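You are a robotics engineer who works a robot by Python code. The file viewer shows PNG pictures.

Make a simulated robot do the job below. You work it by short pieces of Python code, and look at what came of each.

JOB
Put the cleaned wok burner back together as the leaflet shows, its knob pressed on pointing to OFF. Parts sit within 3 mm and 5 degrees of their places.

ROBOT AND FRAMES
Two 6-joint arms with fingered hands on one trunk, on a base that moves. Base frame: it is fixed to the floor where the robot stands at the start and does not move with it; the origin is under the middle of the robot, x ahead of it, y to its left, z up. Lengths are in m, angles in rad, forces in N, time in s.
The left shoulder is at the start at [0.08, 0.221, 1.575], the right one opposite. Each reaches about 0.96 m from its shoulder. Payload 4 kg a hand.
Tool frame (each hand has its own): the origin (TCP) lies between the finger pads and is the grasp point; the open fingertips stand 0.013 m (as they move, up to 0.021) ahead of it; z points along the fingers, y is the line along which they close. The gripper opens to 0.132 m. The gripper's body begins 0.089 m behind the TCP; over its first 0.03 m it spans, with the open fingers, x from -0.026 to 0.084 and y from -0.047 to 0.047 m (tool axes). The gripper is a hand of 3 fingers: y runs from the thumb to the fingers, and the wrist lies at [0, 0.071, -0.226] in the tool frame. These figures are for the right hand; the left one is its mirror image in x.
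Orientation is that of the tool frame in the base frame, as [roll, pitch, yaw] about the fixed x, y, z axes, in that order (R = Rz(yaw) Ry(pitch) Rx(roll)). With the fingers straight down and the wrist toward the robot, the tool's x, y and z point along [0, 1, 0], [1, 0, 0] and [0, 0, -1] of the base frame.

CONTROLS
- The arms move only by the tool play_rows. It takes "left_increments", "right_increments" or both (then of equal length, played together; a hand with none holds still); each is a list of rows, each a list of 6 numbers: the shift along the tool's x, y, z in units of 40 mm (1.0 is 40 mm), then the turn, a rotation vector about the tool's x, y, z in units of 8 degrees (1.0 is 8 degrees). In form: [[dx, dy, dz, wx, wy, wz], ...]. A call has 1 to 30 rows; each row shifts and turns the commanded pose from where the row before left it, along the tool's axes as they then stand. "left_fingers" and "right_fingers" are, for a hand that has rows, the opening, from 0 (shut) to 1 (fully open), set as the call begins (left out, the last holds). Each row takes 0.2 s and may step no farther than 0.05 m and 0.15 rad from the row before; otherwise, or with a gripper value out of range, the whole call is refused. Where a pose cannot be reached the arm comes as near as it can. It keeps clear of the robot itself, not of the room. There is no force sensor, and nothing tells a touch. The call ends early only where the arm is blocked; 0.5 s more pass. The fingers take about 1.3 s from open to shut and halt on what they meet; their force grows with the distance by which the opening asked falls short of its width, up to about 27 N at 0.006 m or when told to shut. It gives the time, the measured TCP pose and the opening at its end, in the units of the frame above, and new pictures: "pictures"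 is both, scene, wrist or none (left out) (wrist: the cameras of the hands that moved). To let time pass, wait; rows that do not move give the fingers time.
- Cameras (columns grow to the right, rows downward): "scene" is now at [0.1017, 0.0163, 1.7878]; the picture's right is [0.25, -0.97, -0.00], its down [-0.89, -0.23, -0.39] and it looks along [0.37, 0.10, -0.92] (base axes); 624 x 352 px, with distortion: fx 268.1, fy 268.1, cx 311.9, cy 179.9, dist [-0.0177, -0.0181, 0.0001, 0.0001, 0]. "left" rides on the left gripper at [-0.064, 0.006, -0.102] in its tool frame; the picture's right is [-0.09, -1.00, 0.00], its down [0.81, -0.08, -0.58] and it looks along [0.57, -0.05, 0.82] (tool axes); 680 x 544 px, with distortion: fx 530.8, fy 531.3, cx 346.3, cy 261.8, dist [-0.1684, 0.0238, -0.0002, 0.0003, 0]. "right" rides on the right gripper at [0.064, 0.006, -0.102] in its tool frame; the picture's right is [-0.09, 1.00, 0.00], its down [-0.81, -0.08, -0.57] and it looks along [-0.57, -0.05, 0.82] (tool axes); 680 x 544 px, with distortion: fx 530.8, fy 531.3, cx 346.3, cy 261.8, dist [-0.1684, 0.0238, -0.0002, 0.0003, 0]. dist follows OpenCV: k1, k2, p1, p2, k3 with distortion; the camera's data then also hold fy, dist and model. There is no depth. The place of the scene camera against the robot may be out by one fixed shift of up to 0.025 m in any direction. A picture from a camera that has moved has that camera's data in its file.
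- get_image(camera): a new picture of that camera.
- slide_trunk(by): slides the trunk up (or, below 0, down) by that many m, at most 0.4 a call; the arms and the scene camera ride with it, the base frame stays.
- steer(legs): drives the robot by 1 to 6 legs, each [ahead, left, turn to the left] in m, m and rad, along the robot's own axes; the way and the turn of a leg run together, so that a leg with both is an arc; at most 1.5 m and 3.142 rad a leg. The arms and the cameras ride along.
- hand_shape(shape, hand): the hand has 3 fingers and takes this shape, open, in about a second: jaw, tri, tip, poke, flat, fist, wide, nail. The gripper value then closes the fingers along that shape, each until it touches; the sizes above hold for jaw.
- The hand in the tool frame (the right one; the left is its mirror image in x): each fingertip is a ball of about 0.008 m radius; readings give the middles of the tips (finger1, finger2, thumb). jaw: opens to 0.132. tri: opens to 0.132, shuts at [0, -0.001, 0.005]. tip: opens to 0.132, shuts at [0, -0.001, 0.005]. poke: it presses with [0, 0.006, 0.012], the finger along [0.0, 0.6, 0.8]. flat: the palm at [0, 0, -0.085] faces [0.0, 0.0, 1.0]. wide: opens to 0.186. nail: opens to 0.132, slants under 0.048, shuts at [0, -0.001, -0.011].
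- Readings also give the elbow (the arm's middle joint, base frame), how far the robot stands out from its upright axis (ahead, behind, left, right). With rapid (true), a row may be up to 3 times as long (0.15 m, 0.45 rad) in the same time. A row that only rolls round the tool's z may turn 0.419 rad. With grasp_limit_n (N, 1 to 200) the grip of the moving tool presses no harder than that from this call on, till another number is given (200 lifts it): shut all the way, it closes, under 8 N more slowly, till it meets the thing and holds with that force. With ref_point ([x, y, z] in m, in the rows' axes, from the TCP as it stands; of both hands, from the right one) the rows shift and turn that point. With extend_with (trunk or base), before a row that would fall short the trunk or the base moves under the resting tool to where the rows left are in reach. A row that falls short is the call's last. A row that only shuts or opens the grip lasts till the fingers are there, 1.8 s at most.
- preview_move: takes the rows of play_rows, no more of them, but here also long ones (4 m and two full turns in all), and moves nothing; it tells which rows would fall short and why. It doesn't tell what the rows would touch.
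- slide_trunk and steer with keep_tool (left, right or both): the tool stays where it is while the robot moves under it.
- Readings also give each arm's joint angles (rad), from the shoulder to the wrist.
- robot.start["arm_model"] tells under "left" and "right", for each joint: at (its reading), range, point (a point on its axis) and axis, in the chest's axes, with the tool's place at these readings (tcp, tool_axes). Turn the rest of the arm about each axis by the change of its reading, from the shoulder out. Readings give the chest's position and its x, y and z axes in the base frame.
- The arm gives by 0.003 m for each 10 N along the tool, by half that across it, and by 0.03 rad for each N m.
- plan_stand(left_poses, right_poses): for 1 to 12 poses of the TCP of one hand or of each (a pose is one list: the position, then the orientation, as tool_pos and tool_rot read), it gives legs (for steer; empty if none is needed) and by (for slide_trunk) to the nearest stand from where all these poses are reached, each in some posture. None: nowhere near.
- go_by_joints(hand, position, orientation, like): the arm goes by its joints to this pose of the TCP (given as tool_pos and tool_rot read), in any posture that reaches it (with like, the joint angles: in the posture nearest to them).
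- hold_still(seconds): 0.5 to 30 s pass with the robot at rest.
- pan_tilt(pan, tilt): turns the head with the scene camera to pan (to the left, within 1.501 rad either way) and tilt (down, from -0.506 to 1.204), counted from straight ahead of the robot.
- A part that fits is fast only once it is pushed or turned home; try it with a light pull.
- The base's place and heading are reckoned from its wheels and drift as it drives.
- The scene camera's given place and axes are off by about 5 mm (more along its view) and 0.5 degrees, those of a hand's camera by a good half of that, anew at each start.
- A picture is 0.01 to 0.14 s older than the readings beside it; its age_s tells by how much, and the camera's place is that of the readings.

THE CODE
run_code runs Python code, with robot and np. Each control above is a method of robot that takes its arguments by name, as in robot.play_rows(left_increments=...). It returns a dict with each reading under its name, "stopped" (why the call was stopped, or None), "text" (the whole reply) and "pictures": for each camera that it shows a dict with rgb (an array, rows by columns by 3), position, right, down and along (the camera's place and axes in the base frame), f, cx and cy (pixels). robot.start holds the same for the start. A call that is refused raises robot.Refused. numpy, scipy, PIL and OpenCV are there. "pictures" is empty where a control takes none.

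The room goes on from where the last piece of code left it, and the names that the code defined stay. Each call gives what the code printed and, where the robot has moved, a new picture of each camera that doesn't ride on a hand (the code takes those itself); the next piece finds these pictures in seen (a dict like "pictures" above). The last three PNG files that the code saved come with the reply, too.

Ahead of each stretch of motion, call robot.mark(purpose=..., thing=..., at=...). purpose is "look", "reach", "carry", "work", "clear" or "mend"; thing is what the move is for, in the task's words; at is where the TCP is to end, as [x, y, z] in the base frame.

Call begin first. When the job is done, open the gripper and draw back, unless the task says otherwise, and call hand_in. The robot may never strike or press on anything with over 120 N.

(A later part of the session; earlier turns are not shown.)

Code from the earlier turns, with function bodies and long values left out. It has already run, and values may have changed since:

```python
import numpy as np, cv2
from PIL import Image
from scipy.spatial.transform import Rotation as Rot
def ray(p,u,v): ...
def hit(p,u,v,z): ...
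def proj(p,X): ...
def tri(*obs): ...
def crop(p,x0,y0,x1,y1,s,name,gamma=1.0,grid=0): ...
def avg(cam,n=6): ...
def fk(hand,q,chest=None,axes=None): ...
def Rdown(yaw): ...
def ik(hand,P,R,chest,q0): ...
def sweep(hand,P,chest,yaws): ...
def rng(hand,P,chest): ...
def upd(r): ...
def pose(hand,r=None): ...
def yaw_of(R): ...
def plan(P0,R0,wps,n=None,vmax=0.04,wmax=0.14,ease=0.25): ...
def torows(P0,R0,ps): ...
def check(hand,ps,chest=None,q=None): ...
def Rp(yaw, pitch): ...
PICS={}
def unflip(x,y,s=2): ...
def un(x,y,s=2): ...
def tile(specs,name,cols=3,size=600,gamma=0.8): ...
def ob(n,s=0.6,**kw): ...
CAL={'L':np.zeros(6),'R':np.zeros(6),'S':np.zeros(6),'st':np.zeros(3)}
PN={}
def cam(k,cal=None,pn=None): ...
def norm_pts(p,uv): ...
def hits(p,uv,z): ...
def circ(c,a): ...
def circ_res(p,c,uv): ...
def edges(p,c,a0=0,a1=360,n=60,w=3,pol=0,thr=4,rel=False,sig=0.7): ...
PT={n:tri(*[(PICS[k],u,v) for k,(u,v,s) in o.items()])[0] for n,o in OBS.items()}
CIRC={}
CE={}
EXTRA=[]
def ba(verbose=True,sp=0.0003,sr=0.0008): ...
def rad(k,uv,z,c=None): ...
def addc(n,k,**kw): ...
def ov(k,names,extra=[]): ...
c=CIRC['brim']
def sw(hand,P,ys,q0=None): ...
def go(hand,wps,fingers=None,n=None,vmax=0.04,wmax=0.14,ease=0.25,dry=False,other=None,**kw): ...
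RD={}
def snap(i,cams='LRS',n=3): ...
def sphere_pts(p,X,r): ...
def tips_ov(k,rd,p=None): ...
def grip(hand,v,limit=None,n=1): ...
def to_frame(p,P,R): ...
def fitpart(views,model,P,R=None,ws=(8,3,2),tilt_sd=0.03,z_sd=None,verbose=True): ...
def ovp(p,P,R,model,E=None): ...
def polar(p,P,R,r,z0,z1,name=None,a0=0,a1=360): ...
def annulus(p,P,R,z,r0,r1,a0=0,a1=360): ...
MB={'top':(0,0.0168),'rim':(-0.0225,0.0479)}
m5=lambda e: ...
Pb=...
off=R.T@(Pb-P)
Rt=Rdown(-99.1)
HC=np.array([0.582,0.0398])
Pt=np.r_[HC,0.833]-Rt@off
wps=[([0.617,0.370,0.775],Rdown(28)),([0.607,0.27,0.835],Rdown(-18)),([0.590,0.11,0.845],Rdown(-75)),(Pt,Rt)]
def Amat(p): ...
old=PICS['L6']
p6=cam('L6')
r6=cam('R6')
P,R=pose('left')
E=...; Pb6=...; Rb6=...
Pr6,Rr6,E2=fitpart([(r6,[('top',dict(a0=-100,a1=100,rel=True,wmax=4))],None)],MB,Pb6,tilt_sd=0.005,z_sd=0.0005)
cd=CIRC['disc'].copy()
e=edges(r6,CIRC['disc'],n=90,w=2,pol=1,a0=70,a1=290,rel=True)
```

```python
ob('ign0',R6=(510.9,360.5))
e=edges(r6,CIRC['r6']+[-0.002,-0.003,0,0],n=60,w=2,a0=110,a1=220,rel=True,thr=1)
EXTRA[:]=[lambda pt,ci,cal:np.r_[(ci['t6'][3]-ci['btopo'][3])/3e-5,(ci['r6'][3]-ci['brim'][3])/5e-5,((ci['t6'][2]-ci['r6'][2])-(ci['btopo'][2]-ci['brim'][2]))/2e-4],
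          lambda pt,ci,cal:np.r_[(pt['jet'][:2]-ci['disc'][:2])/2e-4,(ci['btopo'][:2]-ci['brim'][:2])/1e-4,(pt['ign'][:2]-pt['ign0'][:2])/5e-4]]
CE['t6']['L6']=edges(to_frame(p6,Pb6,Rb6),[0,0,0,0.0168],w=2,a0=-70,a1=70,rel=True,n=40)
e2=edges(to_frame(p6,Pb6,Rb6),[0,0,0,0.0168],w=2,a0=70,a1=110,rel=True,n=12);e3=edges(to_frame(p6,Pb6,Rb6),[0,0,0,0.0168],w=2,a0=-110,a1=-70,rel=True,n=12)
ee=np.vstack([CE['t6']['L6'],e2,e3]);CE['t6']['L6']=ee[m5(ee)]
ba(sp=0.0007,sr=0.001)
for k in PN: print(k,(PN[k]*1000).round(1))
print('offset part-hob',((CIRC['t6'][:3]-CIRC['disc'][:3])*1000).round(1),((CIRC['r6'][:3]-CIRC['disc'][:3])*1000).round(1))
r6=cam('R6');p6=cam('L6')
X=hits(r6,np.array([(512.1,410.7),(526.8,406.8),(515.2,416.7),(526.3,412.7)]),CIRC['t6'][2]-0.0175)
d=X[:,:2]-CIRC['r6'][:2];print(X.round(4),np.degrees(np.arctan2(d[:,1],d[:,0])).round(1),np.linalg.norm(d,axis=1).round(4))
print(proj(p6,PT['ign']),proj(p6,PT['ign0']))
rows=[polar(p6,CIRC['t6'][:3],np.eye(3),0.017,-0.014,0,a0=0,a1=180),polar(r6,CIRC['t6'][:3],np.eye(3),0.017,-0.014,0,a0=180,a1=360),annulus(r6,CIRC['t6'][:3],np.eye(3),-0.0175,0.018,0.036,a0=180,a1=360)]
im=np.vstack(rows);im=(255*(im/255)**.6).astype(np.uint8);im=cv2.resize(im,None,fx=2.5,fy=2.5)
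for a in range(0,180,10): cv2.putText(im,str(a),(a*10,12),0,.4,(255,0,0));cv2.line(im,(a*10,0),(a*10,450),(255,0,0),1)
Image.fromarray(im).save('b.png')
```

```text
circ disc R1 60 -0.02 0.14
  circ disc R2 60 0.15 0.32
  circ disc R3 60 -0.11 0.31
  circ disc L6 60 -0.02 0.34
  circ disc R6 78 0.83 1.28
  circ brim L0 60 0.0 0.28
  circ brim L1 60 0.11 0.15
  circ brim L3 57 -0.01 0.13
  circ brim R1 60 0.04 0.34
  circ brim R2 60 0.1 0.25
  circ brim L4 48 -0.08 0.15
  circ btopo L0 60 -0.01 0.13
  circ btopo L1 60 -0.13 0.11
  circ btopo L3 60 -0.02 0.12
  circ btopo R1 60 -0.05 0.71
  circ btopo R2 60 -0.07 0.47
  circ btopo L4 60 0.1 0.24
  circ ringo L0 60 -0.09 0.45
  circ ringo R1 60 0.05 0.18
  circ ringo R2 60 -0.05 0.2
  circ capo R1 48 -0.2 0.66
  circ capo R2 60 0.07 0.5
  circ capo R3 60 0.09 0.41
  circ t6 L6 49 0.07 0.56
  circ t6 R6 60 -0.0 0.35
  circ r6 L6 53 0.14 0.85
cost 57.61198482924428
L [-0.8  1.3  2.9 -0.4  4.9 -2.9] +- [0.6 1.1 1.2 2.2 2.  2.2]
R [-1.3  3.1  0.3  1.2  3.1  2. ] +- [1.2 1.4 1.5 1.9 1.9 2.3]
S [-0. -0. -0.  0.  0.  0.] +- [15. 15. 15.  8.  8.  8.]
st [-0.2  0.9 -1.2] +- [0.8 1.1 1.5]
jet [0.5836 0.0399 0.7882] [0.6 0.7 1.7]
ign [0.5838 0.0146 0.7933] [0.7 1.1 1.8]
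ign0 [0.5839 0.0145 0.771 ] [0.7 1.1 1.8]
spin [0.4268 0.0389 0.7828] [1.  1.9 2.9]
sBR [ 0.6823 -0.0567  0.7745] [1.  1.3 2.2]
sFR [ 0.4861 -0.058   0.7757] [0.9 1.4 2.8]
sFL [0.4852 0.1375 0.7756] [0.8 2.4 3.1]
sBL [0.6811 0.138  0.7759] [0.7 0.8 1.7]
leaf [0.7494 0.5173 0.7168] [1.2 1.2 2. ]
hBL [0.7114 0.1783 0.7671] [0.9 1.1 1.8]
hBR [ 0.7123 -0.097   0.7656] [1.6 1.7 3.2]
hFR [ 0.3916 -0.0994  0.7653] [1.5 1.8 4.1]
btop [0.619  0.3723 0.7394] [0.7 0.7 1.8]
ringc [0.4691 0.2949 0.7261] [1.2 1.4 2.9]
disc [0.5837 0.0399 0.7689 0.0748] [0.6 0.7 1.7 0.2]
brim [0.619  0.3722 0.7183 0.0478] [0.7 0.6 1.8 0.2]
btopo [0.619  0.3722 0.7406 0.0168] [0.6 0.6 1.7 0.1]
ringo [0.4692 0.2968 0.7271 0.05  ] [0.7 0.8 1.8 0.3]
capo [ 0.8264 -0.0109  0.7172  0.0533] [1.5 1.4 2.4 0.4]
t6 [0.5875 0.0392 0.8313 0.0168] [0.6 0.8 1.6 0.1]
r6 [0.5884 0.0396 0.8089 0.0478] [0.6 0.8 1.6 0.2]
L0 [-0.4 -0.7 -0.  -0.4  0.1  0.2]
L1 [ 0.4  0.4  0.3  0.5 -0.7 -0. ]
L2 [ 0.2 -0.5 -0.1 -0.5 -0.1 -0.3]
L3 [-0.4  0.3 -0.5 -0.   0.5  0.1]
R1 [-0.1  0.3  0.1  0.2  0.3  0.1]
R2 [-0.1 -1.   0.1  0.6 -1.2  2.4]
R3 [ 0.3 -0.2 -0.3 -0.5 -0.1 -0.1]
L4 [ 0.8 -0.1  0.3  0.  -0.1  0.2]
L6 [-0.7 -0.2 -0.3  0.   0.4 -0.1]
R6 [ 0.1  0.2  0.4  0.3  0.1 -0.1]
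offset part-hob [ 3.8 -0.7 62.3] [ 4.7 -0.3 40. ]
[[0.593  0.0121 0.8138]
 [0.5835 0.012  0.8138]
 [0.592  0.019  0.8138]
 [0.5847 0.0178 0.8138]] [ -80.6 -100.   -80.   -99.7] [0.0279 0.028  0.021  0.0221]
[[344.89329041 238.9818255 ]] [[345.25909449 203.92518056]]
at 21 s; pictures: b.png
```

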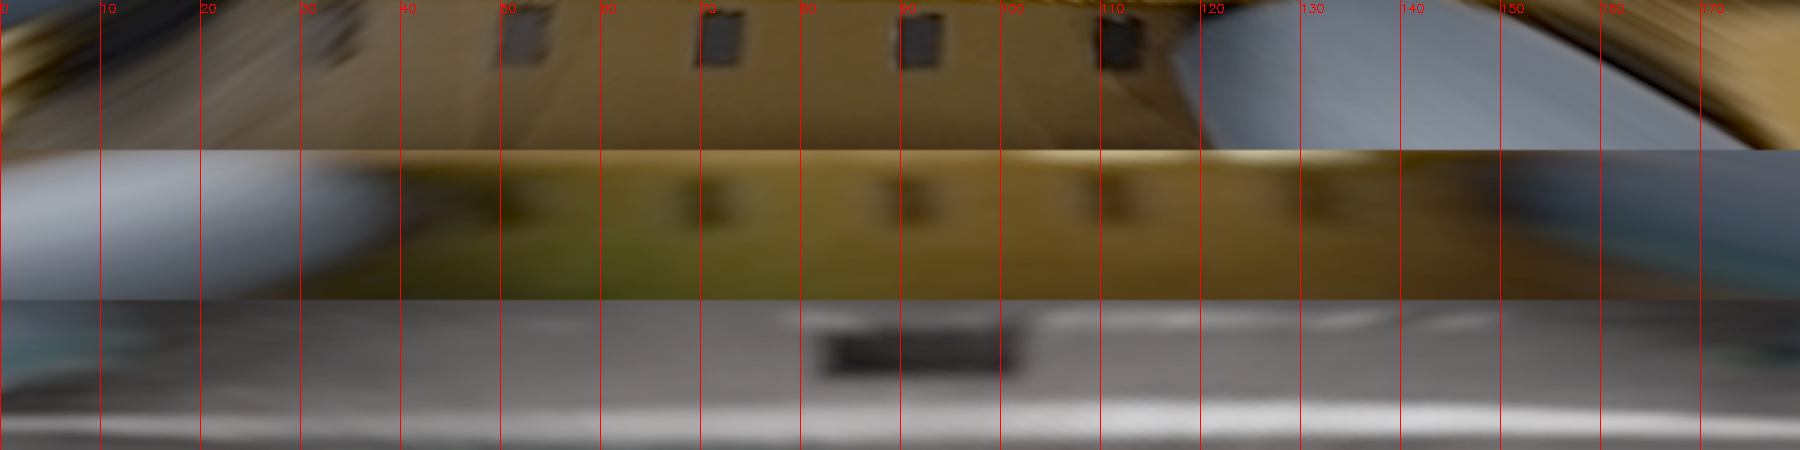

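```python
def rel(hand,dP,rv=(0,0,0),about=None):
    P,R=pose(hand);Q=Rot.from_rotvec(np.radians(rv)).as_matrix()
    c=P if about is None else np.array(about)
    return (c+Q@(P-c)+np.array(dP),Q@R)
go('left',[rel('left',[-0.0047,0.0003,-0.005],[0,1.6,-0.4],CIRC['r6'][:3])],n=3)
snap(7,'LR')
def meas_base(i,Pguess):
    pl=cam('L%d'%i);pr=cam('R%d'%i)
    Pa,Ra,E=fitpart([(pl,[('top',dict(a0=-100,a1=100,rel=True,pol=0)),('rim',dict(thr=1.5,n=120,a0=-125,a1=125,rel=True))],m5)],MB,Pguess,ws=(6,3,2))
    md=lambda e:((e[:,0]<150)&(e[:,1]<160))|((e[:,0]>535)&(e[:,1]<195))
    Pd,Rd,Ed=fitpart([(pl,[('d',dict(n=240,pol=1))],md)],{'d':(0,0.0748)},CIRC['disc'][:3],tilt_sd=0.001,z_sd=0.0003)
    Pr,Rr,E2=fitpart([(pr,[('top',dict(a0=-100,a1=100,rel=True,wmax=4))],None)],MB,Pa,tilt_sd=0.005,z_sd=0.0003)
    Pd2,Rd2,Ed2=fitpart([(pr,[('d',dict(a0=70,a1=290,rel=True,pol=1,wmax=3))],lambda e:e[:,1]<400)],{'d':(0,0.0748)},CIRC['disc'][:3],tilt_sd=0.001,z_sd=0.0003)
    print('L: top-disc',((Pa-Pd)*1e3).round(1),'bottom',((Pa+Ra@[0,0,-.03]-Pd)*1e3).round(1),' R: top-disc',((Pr-Pd2)*1e3).round(1))
    tile([(pl,340,150,250,ovp(pl,Pa,Ra,MB,E)+ovp(pl,Pd,Rd,{'d':(0,0.0748)},Ed)),(pr,515,385,110,ovp(pr,Pr,Rr,MB,E2)+ovp(pr,Pd2,Rd2,{'d':(0,0.0748)},Ed2))],'a.png',cols=2,size=900)
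    return Pa,Ra
Pa,Ra=meas_base(7,CIRC['t6'][:3]+[-0.004,0,-0.005])
```

```text
left rows 3 t 22.1 stopped None pos [0.5805 0.0407 0.8225] err mm [-1.   0.7 -1.5] rot err deg [ 0.19 -0.06 -0.  ] yaw -99.4 grip 0.0281
 tips [[-0.0114, 0.0162, 0.0048], [0.0114, 0.0168, 0.0054], [0.0004, -0.025, 0.0028]] q [-0.572, -0.168, 0.0, 2.03, -0.265, -1.246, -2.728] chest [0.1745, 0.0005, 1.3658]
part [0.582  0.0395 0.8255] axis deg [ 0.01 -0.49] [('top', 48, -0.05, 0.45), ('rim', 50, -0.01, 0.3)]
part [0.5831 0.0396 0.7689] axis deg [-0.  0.] [('d', 58, 0.1, 0.36)]
part [0.582  0.0393 0.8255] axis deg [-0.03 -0.  ] [('top', 60, -0.01, 0.48)]
part [0.5839 0.0387 0.7689] axis deg [ 0. -0.] [('d', 52, 0.0, 0.27)]
L: top-disc [-1.2 -0.1 56.6] bottom [-1.2  0.1 26.6]  R: top-disc [-1.9  0.6 56.6]
at 22 s; pictures: scene, a.png
```

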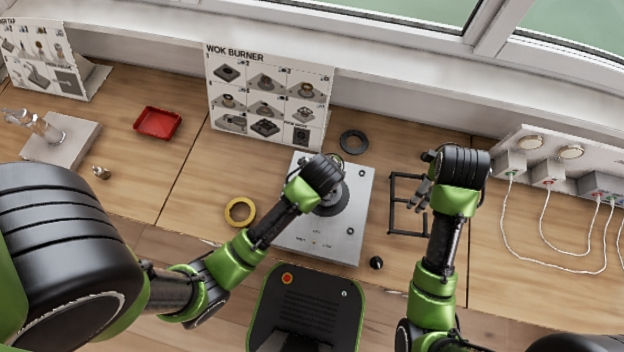

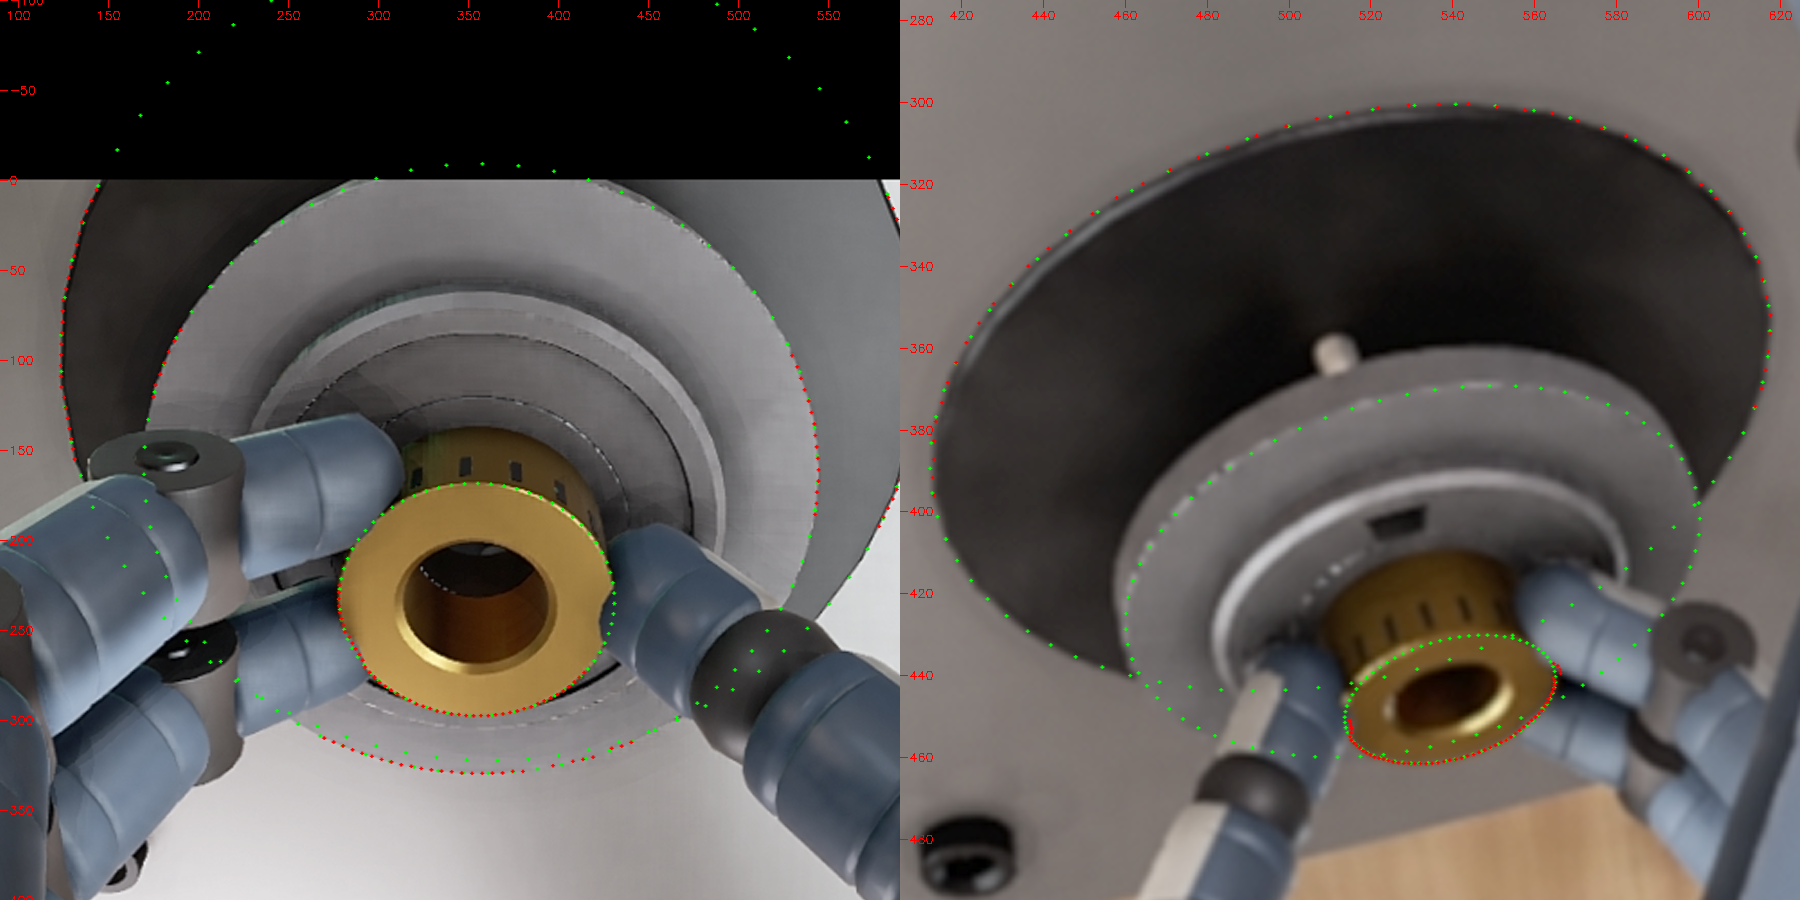

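```python
go('left',[rel('left',[0.0011,-0.0002,-0.002]),rel('left',[0.0011,-0.0002,-0.013])],n=5,ease=0)
snap(8,'LR')
Pa,Ra=meas_base(8,Pa+[0.001,0,-0.013])
```

```text
left rows 5 t 23.6 stopped None pos [0.5813 0.0408 0.8122] err mm [-0.3  0.3  2.7] rot err deg [ 0.11 -0.02  0.  ] yaw -99.4 grip 0.0275
 tips [[-0.0119, 0.0155, 0.0042], [0.0122, 0.0162, 0.0039], [0.0002, -0.0267, 0.0039]] q [-0.571, -0.171, 0.0, 1.995, -0.267, -1.208, -2.717] chest [0.1744, 0.0006, 1.3658]
part [0.5835 0.0399 0.8123] axis deg [ 1.21 -0.73] [('top', 45, 0.0, 0.53), ('rim', 55, -0.01, 0.21)]
part [0.5828 0.0403 0.769 ] axis deg [-0.  0.] [('d', 54, 0.09, 0.42)]
part [0.5837 0.0389 0.8123] axis deg [-0.02 -0.  ] [('top', 60, -0.05, 0.45)]
part [0.5839 0.0386 0.7689] axis deg [ 0. -0.] [('d', 53, 0.03, 0.28)]
L: top-disc [ 0.7 -0.3 43.4] bottom [ 0.   0.  13.4]  R: top-disc [-0.2  0.3 43.4]
at 24 s; pictures: scene, a.png
```

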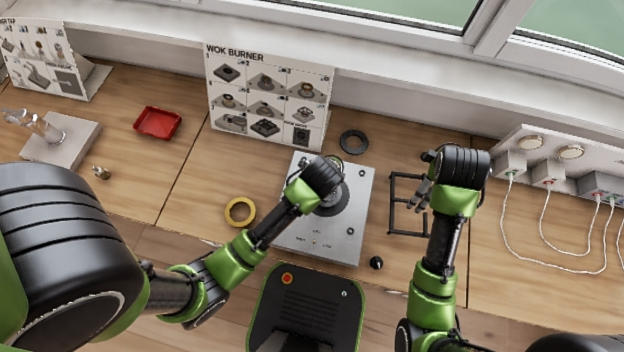

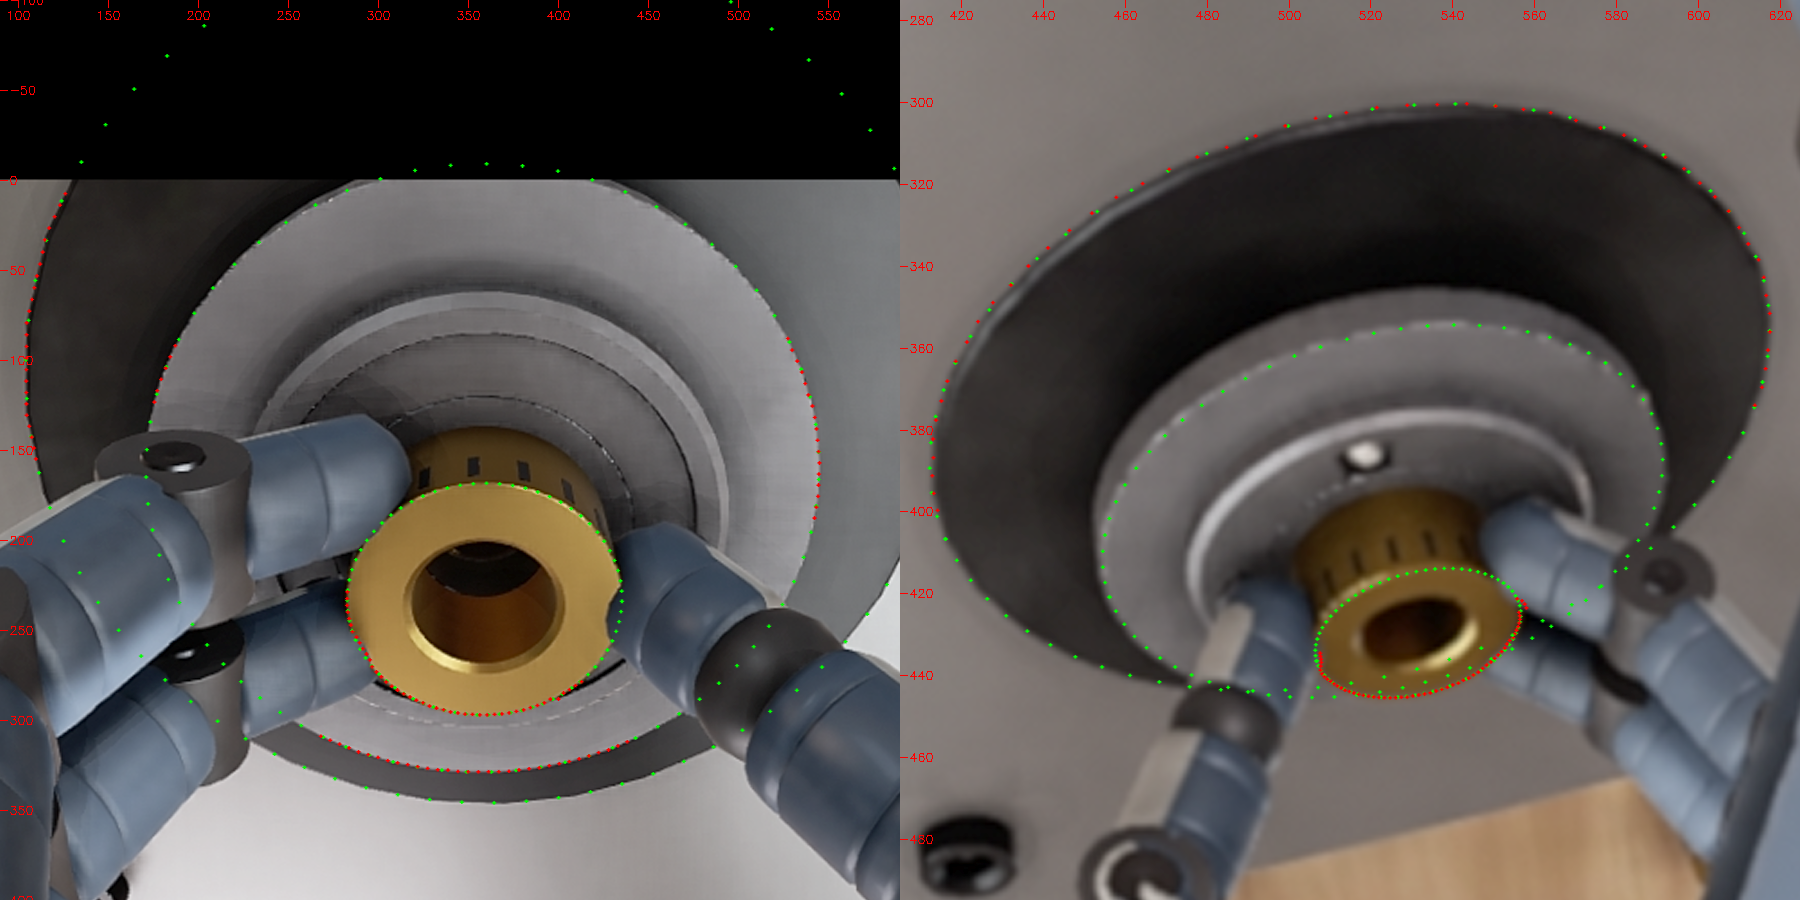

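```python
go('left',[rel('left',[-0.0003,0,-0.0138])],n=4,ease=0)
snap(9,'LR')
Pa,Ra=meas_base(9,Pa+[0,0,-0.013])
```

```text
left rows 4 t 24.6 stopped None pos [0.5802 0.0407 0.7991] err mm [-0.8 -0.1  0.7] rot err deg [-0.02 -0.11  0.11] yaw -99.2 grip 0.027
 tips [[-0.012, 0.0151, 0.0051], [0.0122, 0.0162, 0.0039], [0.0002, -0.0267, 0.0039]] q [-0.572, -0.176, 0.0, 1.962, -0.274, -1.171, -2.705] chest [0.1739, 0.001, 1.3659]
part [0.5835 0.0394 0.8004] axis deg [0.1 0.4] [('top', 46, -0.03, 0.45), ('rim', 57, 0.0, 0.18)]
part [0.5834 0.0396 0.7691] axis deg [ 0. -0.] [('d', 51, 0.0, 0.42)]
part [0.5834 0.039  0.8004] axis deg [-0.03 -0.01] [('top', 60, -0.03, 0.6)]
part [0.5839 0.0387 0.7689] axis deg [ 0. -0.] [('d', 53, -0.05, 0.27)]
L: top-disc [ 0.1 -0.2 31.4] bottom [ 0.  -0.5  1.4]  R: top-disc [-0.4  0.3 31.5]
at 25 s; pictures: scene, a.png
```

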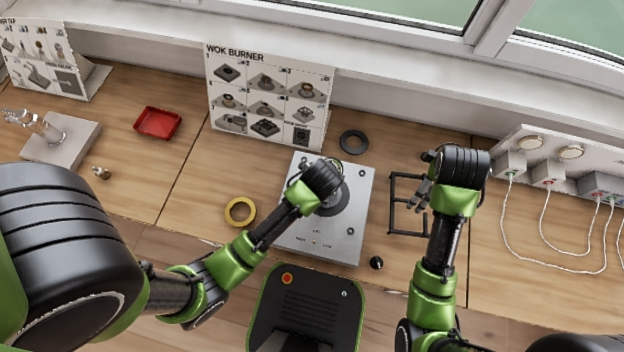

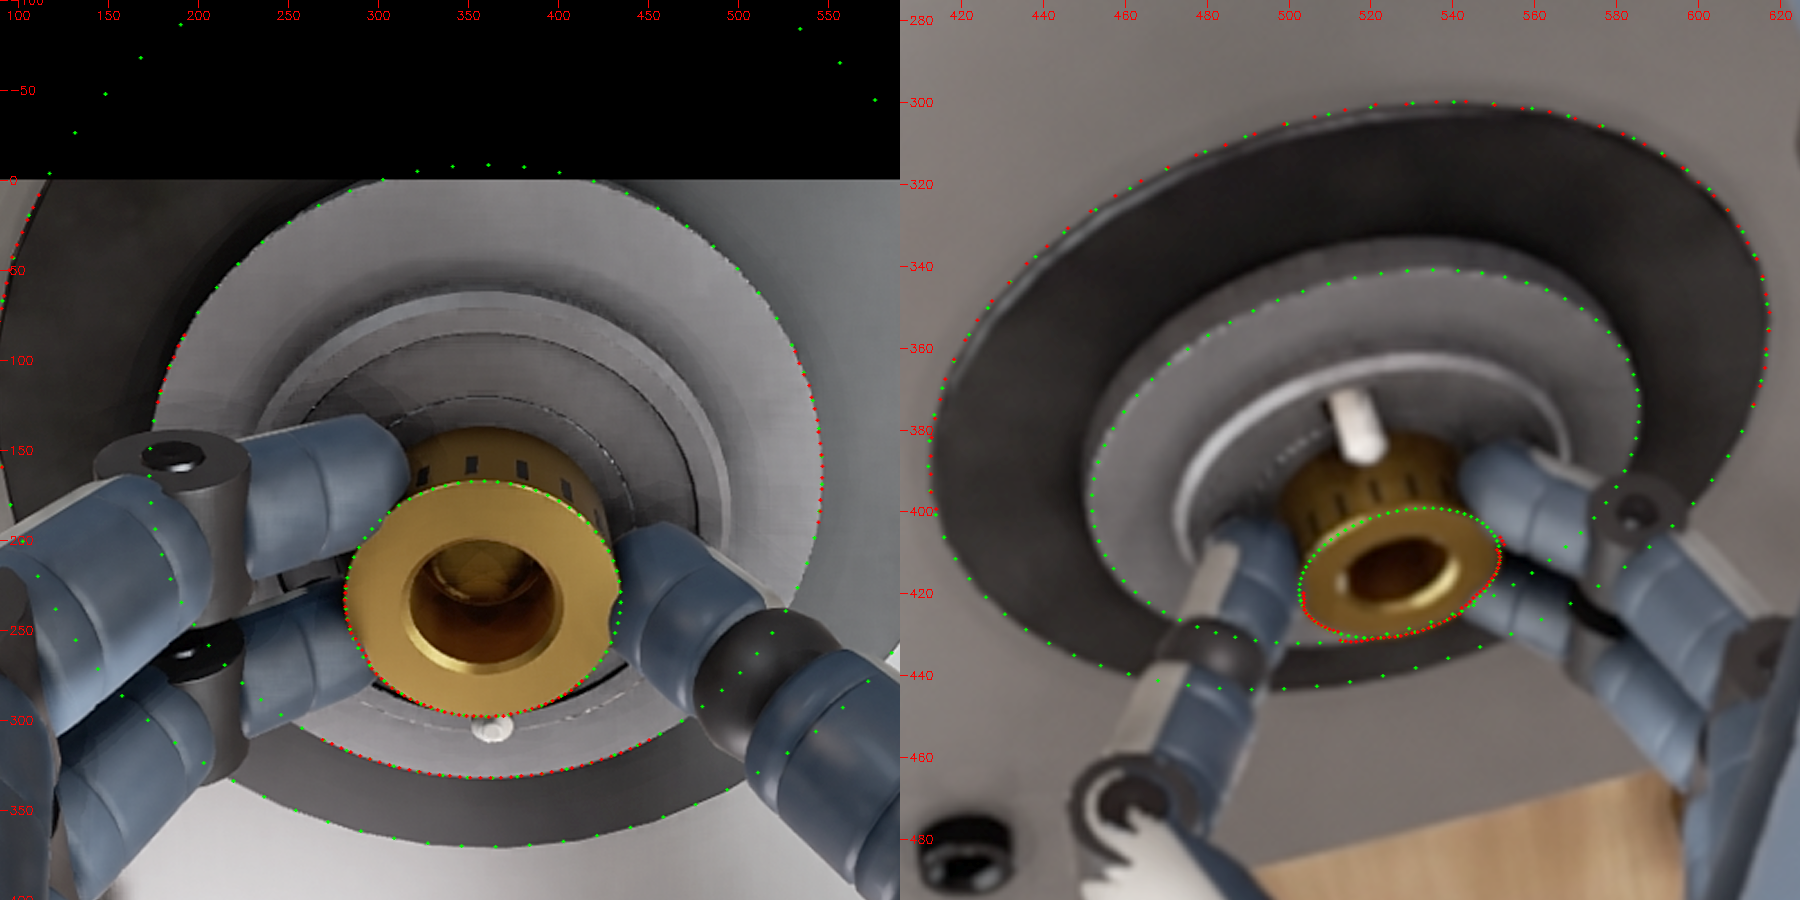

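```python
def go2(hand,pre,wps,fingers=None,dry=False,**kw):
    """pre: list of explicit poses (one row each), then smooth path"""
    P0,R0=pose(hand);pk={k:kw.pop(k) for k in['n','vmax','wmax','ease'] if k in kw}
    Ps,Rs=pre[-1] if pre else (P0,R0)
    ps=list(pre)+plan(Ps,Rs,wps,**pk)
    args={hand+'_increments':torows(P0,R0,ps)}
    if dry:
        check(hand,ps);print(len(ps),robot.preview_move(**args)['text']);return ps
    if fingers is not None: args[hand+'_fingers']=fingers
    other=kw.pop('other',None)
    if other: args.update(other(len(ps)))
    r=upd(robot.play_rows(**args,**kw));P,R=pose(hand)
    print(f"{hand} rows {len(ps)} t {r['time']} stopped {r['stopped']} pos {P} err mm {((P-ps[-1][0])*1000).round(1)} rot err deg {np.degrees(Rot.from_matrix(R@ps[-1][1].T).as_rotvec()).round(2)} yaw {yaw_of(R):.1f} grip {r[hand+'_grip_width']}\n tips {r[hand+'_fingertips']} q {r[hand+'_joint angles']} chest {r['chest position']}")
    return r
sw('left',[0.469,0.297,0.726],[-30,-40,-50,-60]);sw('left',[0.469,0.297,0.83],[-30,-40,-50,-60]);sw('left',[0.583,0.04,0.83],[-30,-40,-50,-60])
P,R=pose('left')
pre=[(P+[0,0,0.0002],R),(P+[0,0,0.001],R)]
wps=[(P+[0,0.003,0.035],Rdown(-97)),([0.53,0.17,0.845],Rdown(-68)),([0.475,0.28,0.81],Rdown(-47)),([0.4692,0.2968,0.765],Rdown(-45))]
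ps=go2('left',pre,wps,dry=True,vmax=0.035)
```

```text
[0.469, 0.297, 0.726] -30 [ 0.07 -0.52  0.    1.99 -0.63 -1.13 -1.99] 0.0
[0.469, 0.297, 0.726] -40 [ 0.12 -0.55  0.    2.01 -0.56 -0.99 -2.19] 0.0
[0.469, 0.297, 0.726] -50 [ 0.17 -0.56  0.    2.02 -0.43 -0.87 -2.44] 0.0
[0.469, 0.297, 0.726] -60 [ 0.24 -0.58  0.    2.02 -0.25 -0.79 -2.74] 0.0
[0.469, 0.297, 0.83] -30 [ 0.07 -0.54  0.    2.31 -0.58 -1.37 -2.17] 0.0
[0.469, 0.297, 0.83] -40 [ 0.12 -0.57  0.    2.32 -0.48 -1.25 -2.35] 0.0
[0.469, 0.297, 0.83] -50 [ 0.17 -0.59  0.    2.33 -0.36 -1.15 -2.57] 0.0
[0.469, 0.297, 0.83] -60 [ 0.24 -0.6   0.    2.34 -0.21 -1.07 -2.83] 0.0
[0.583, 0.04, 0.83] -30 [-0.69  0.02  0.    1.84 -0.73 -1.9  -1.64] 0.0
[0.583, 0.04, 0.83] -40 [-0.69 -0.01  0.    1.88 -0.72 -1.79 -1.77] 0.0
[0.583, 0.04, 0.83] -50 [-0.69 -0.04  0.    1.91 -0.69 -1.69 -1.91] 0.0
[0.583, 0.04, 0.83] -60 [-0.68 -0.07  0.    1.95 -0.64 -1.58 -2.04] 0.0
left 0 [0.58  0.041 0.799] -99 [-0.57 -0.17  0.    1.95 -0.27 -1.17 -2.7 ] 0.0
left 3 [0.58  0.043 0.832] -97 [-0.58 -0.17  0.    2.05 -0.3  -1.25 -2.69] 0.0
left 6 [0.557 0.106 0.843] -80 [-0.5  -0.28  0.    2.17 -0.42 -1.34 -2.49] 0.0
left 9 [0.515 0.202 0.842] -63 [-0.26 -0.46  0.    2.3  -0.46 -1.32 -2.41] 0.0
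left 12 [0.476 0.278 0.812] -48 [ 0.05 -0.57  0.    2.27 -0.46 -1.17 -2.38] 0.0
left 15 [0.469 0.297 0.765] -45 [ 0.14 -0.57  0.    2.14 -0.47 -1.03 -2.37] 0.0
16 every row is in reach
left fingertips at the last pose, as now bent (base frame): [[0.451, 0.295, 0.758], [0.467, 0.277, 0.759], [0.488, 0.315, 0.759]]
at 25 s; pictures: scene
```

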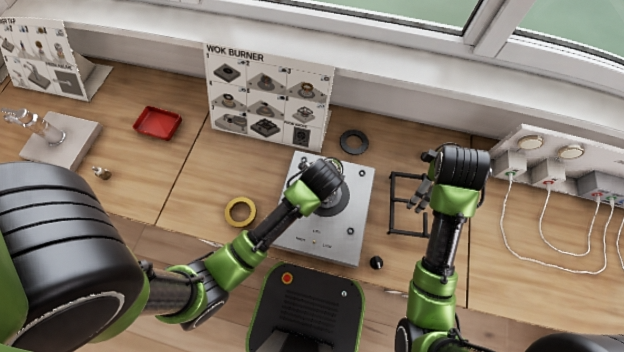

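```python
robot.mark(purpose='reach',thing='brass flame ring',at=[0.4692,0.2968,0.726])
go2('left',pre,wps,fingers=0.95,vmax=0.035)
snap(10)
tile([('L10',340,272,340,ov('L10',['ringo'])),('R10',515,385,110,ov('R10',['disc']))],'a.png',cols=2,size=950)
```

```text
left rows 16 t 29.8 stopped None pos [0.469  0.2958 0.7635] err mm [-0.2 -1.  -1.5] rot err deg [-0.43  0.59 -0.03] yaw -45.0 grip 0.1259
 tips [[-0.0121, 0.0704, 0.0054], [0.0114, 0.0715, 0.006], [-0.0003, -0.0721, 0.0041]] q [0.155, -0.574, 0.0, 2.136, -0.456, -1.025, -2.381] chest [0.1729, 0.0007, 1.3656]
at 30 s; pictures: scene, a.png
```

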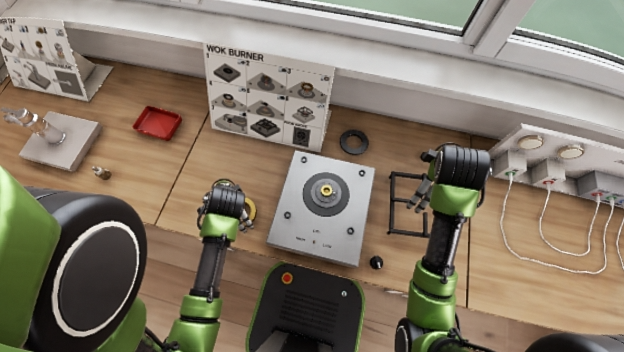

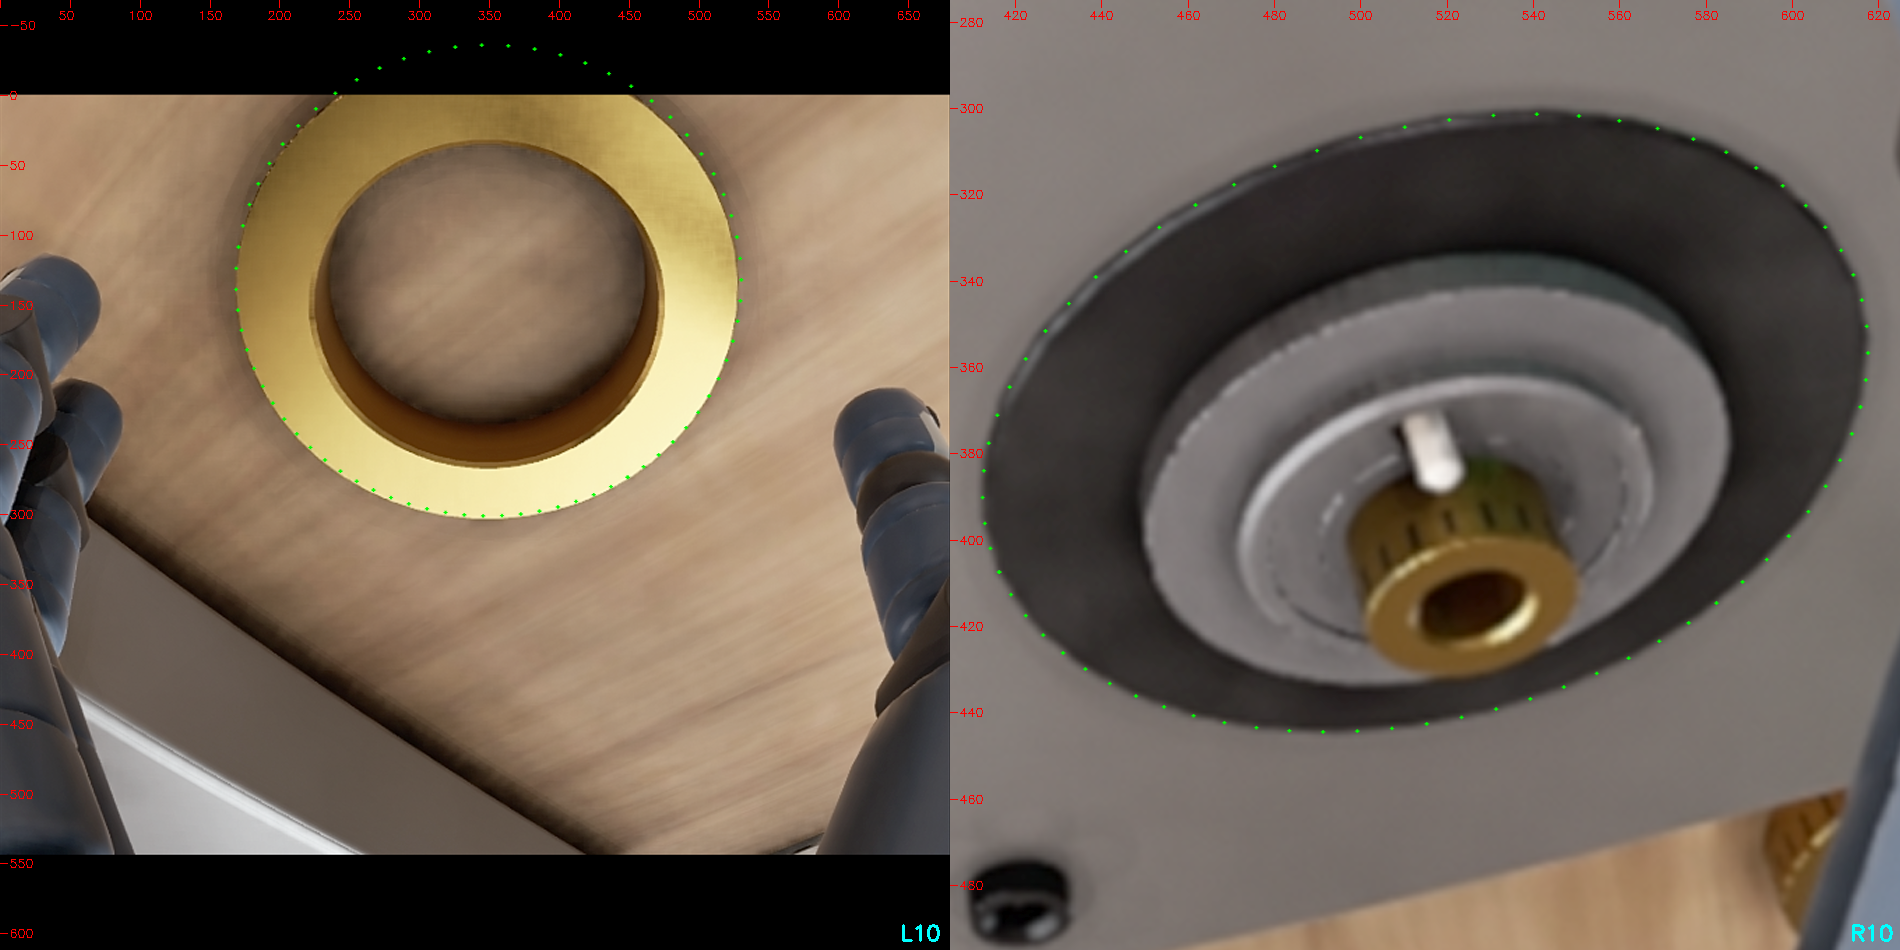

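```python
CE['disc'].pop('R6');CE.pop('r6');EXTRA[0]=lambda pt,ci,cal:np.r_[(ci['t6'][3]-ci['btopo'][3])/3e-5]
addc('ringo','L10',w=5,a0=-110,a1=110,rel=True,thr=3,n=80)
addc('disc','R10',w=2,pol=1)
ba(verbose=False,sp=0.0007,sr=0.001)
print(CIRC['ringo'].round(4),CIRC['disc'].round(4),(CAL['L']*1e3).round(1),(PN['L10']*1e3).round(1))
c=CIRC['ringo'];p=cam('L10')
print('inner top',rad('L10',[(222,140),(475,143),(349,266.5),(349,32)],c[2],c))
for dz in[0.014,0.016,0.018]: print(dz,rad('L10',[(349,235),(290,221),(410,219)],c[2]-dz,c))
print('inner wall top',rad('L10',[(225.5,140),(471.5,143),(349,262)],c[2]-0.001,c))
tile([('L10',349,140,190,ov('L10',['ringo',[c[0],c[1],c[2],0.035],[c[0],c[1],c[2]-0.016,0.0345]]))],'a.png',cols=1,size=1100)
```

```text
Traceback (most recent call last):
  File "code30", line 3, in <module>
    addc('ringo','L10',w=5,a0=-110,a1=110,rel=True,thr=3,n=80)
    ~~~~^^^^^^^^^^^^^^^^^^^^^^^^^^^^^^^^^^^^^^^^^^^^^^^^^^^^^^
TypeError: addc() got multiple values for argument 'n'
at 30 s; pictures: none, as the robot has not moved
```

```python
addc('ringo','L10',w=5,a0=-110,a1=110,rel=True,thr=3)
addc('disc','R10',w=2,pol=1)
ba(verbose=False,sp=0.0007,sr=0.001)
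print(CIRC['ringo'].round(4),CIRC['disc'].round(4),(CAL['L']*1e3).round(1),(PN['L10']*1e3).round(1))
c=CIRC['ringo'];p=cam('L10')
print('inner top',rad('L10',[(222,140),(475,143),(349,266.5),(349,32)],c[2],c))
for dz in[0.014,0.016,0.018]: print(dz,rad('L10',[(349,235),(290,221),(410,219)],c[2]-dz,c))
print('inner wall top',rad('L10',[(225.5,140),(471.5,143),(349,262)],c[2]-0.001,c))
tile([('L10',349,140,190,ov('L10',['ringo',[c[0],c[1],c[2],0.035],[c[0],c[1],c[2]-0.016,0.0345]]))],'a.png',cols=1,size=1100)
```

```text
[0.4693 0.2962 0.7272 0.0497] [0.5837 0.0399 0.7686 0.0749] [-0.9  0.9  2.9 -0.4  5.3 -3.8] [-0.3  0.3  0.3  0.   0.1  0. ]
inner top [0.0351 0.0352 0.0351 0.0352]
0.014 [0.0322 0.0329 0.0329]
0.016 [0.0335 0.034  0.034 ]
0.018 [0.0347 0.0352 0.0351]
inner wall top [0.0343 0.0344 0.034 ]
at 30 s; pictures: a.png
```

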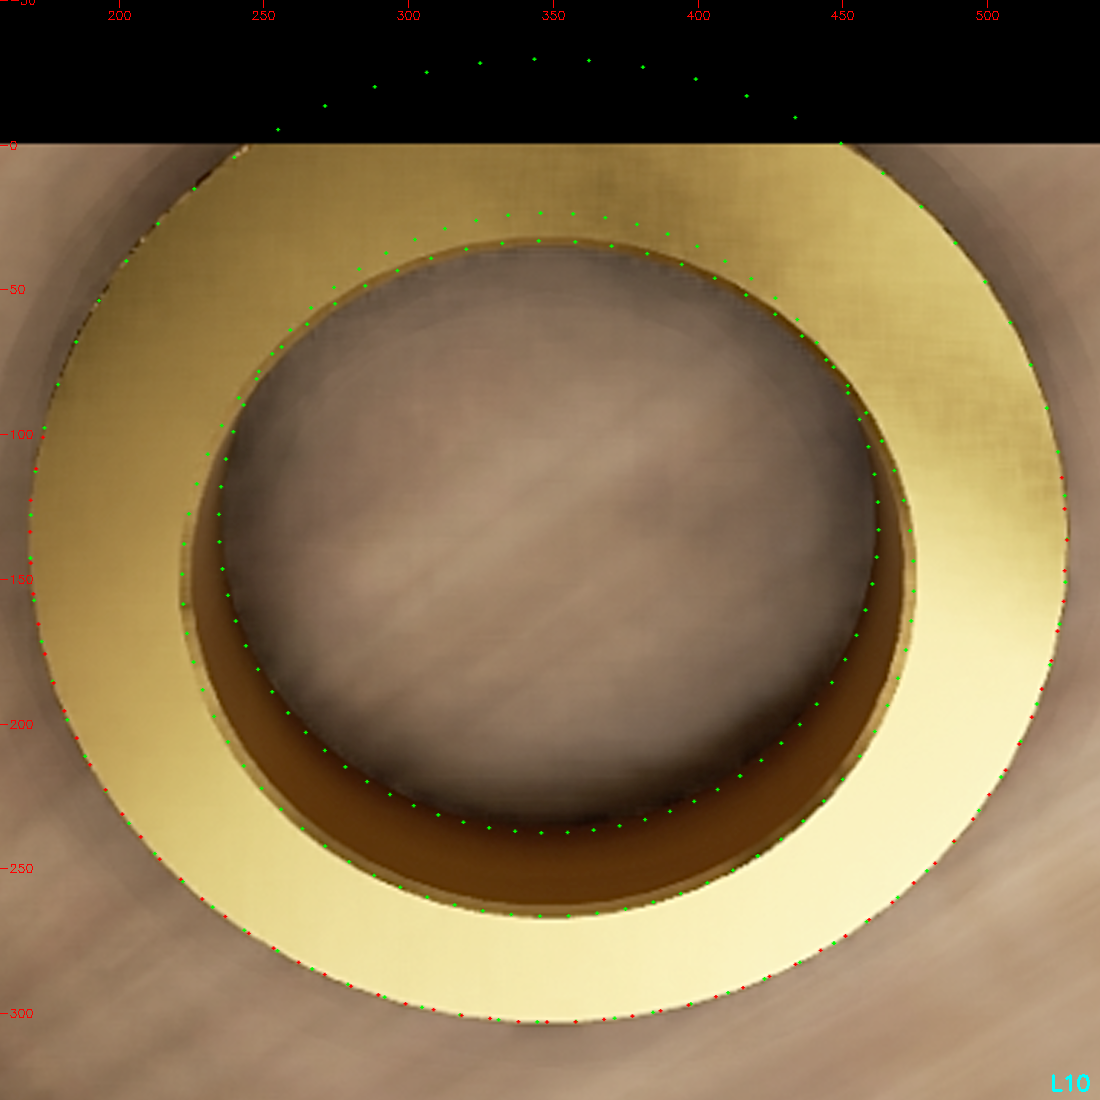

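```python
def tcp_est(hand,k):
    p=PICS[k];P,R=pose(hand)
    m=np.array([-0.0638,0.0062,-0.1017]) if hand=='left' else np.array([0.0638,0.0062,-0.1017])
    return (P+np.array(p['position'])-R@m)/2
Rt=Rdown(-45);Pt=np.array([0.4693,0.2962,0.7255])+Rt@[0,0.001,0]
d=Pt-tcp_est('left','L10');P,R=pose('left');print(d)
go('left',[(P+d,Rt)],vmax=0.012)
P,R=pose('left')
if abs(P[2]-0.7255)<0.003: grip('left',0,limit=18)
snap(11,'L')
MR={'o':(0,0.0497),'i':(0,0.0351)}
p=cam('L11')
tile([('L11',340,272,340,ov('L11',['ringo']))],'a.png',cols=1,size=1100)
```

```text
[-0.0008184  -0.00039692 -0.0372013 ]
left rows 4 t 31.0 stopped None pos [0.4674 0.2967 0.7252] err mm [-0.8  1.3 -1.1] rot err deg [ 0.47 -0.15  0.02] yaw -45.0 grip 0.1259
 tips [[-0.0121, 0.0704, 0.0054], [0.0114, 0.0715, 0.006], [-0.0003, -0.0721, 0.0041]] q [0.143, -0.564, 0.0, 2.016, -0.513, -0.922, -2.297] chest [0.1729, 0.0008, 1.3656]
left grip -> 0.0945 t 33.0 stopped None pos [0.4675 0.2967 0.7252] rot [-179.56    0.23  -44.98] tips [[-0.0118, 0.0552, 0.0043], [0.0117, 0.0551, 0.0071], [-0.0003, -0.0558, 0.0039]]
at 33 s; pictures: scene, a.png
```

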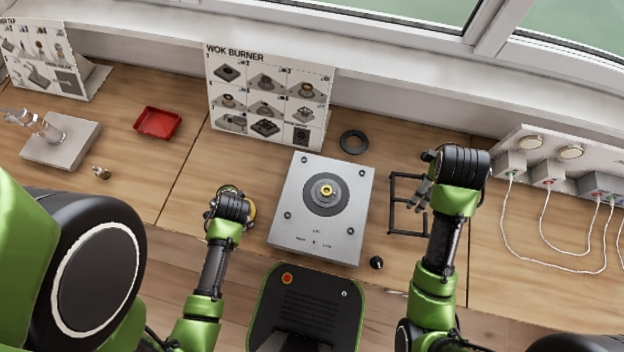

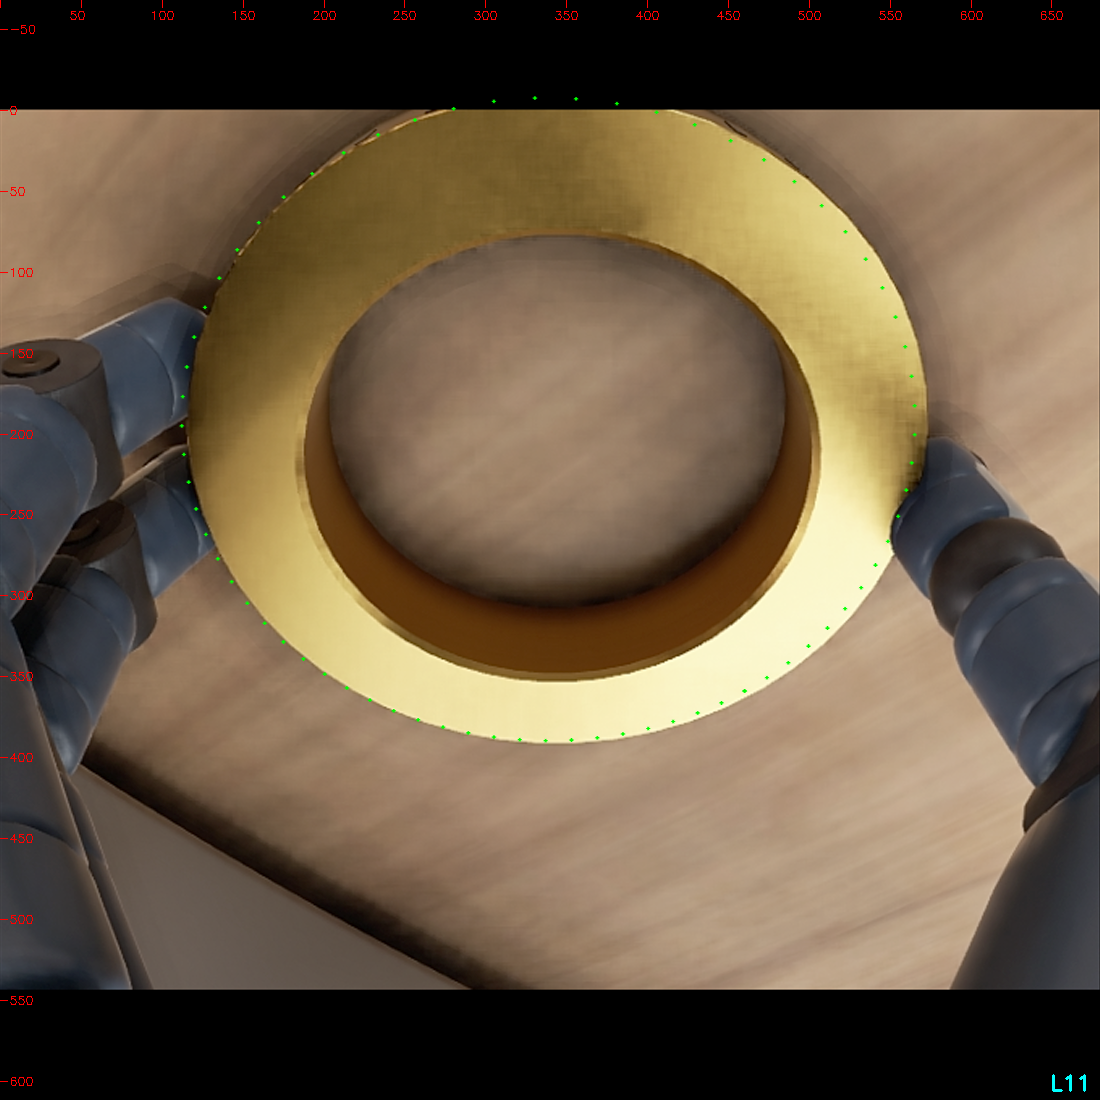

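```python
mr=lambda e:~(((e[:,0]<140)&(e[:,1]>110)&(e[:,1]<290))|((e[:,0]>530)&(e[:,1]>190)&(e[:,1]<290)))
p=cam('L11')
Pr_,Rr_,E=fitpart([(p,[('o',dict(n=120,a0=-140,a1=140,rel=True,thr=3))],mr)],MR,CIRC['ringo'][:3])
P,R=pose('left');Pe=tcp_est('left','L11');off=R.T@(Pr_-Pe);print(off)
HC=np.array([0.5836,0.0397])
Rt=Rdown(-48);Pt=np.r_[HC,0.818]-Rt@off
robot.mark(purpose='carry',thing='brass flame ring',at=(Pt-[0,0,0.023]).tolist())
wps=[(P+[0.002,-0.002,0.04],Rdown(-45)),([0.495,0.235,0.825],Rdown(-45)),([0.56,0.09,0.845],Rdown(-47)),(Pt+[-0.002,0.004,0.017],Rt),(Pt,Rt)]
go('left',wps,vmax=0.03)
snap(12,'LR')
tile([('L12',340,272,340,ov('L12',['disc'])),('R12',515,385,120,ov('R12',['disc']))],'a.png',cols=2,size=950)
```

```text
part [0.4696 0.2975 0.7282] axis deg [-0.24 -0.13] [('o', 85, 0.0, 0.18)]
[ 0.00037333 -0.00047594 -0.00283608]
left rows 15 t 36.5 stopped None pos [0.5846 0.0391 0.8172] err mm [ 1.6 -0.6  2. ] rot err deg [-0.1   0.03  0.22] yaw -47.8 grip 0.0917
 tips [[-0.012, 0.0538, 0.0048], [0.0114, 0.0538, 0.0063], [-0.0005, -0.0535, 0.0038]] q [-0.689, -0.047, 0.0, 1.885, -0.696, -1.684, -1.852] chest [0.173, 0.0006, 1.3659]
at 36 s; pictures: scene, a.png
```

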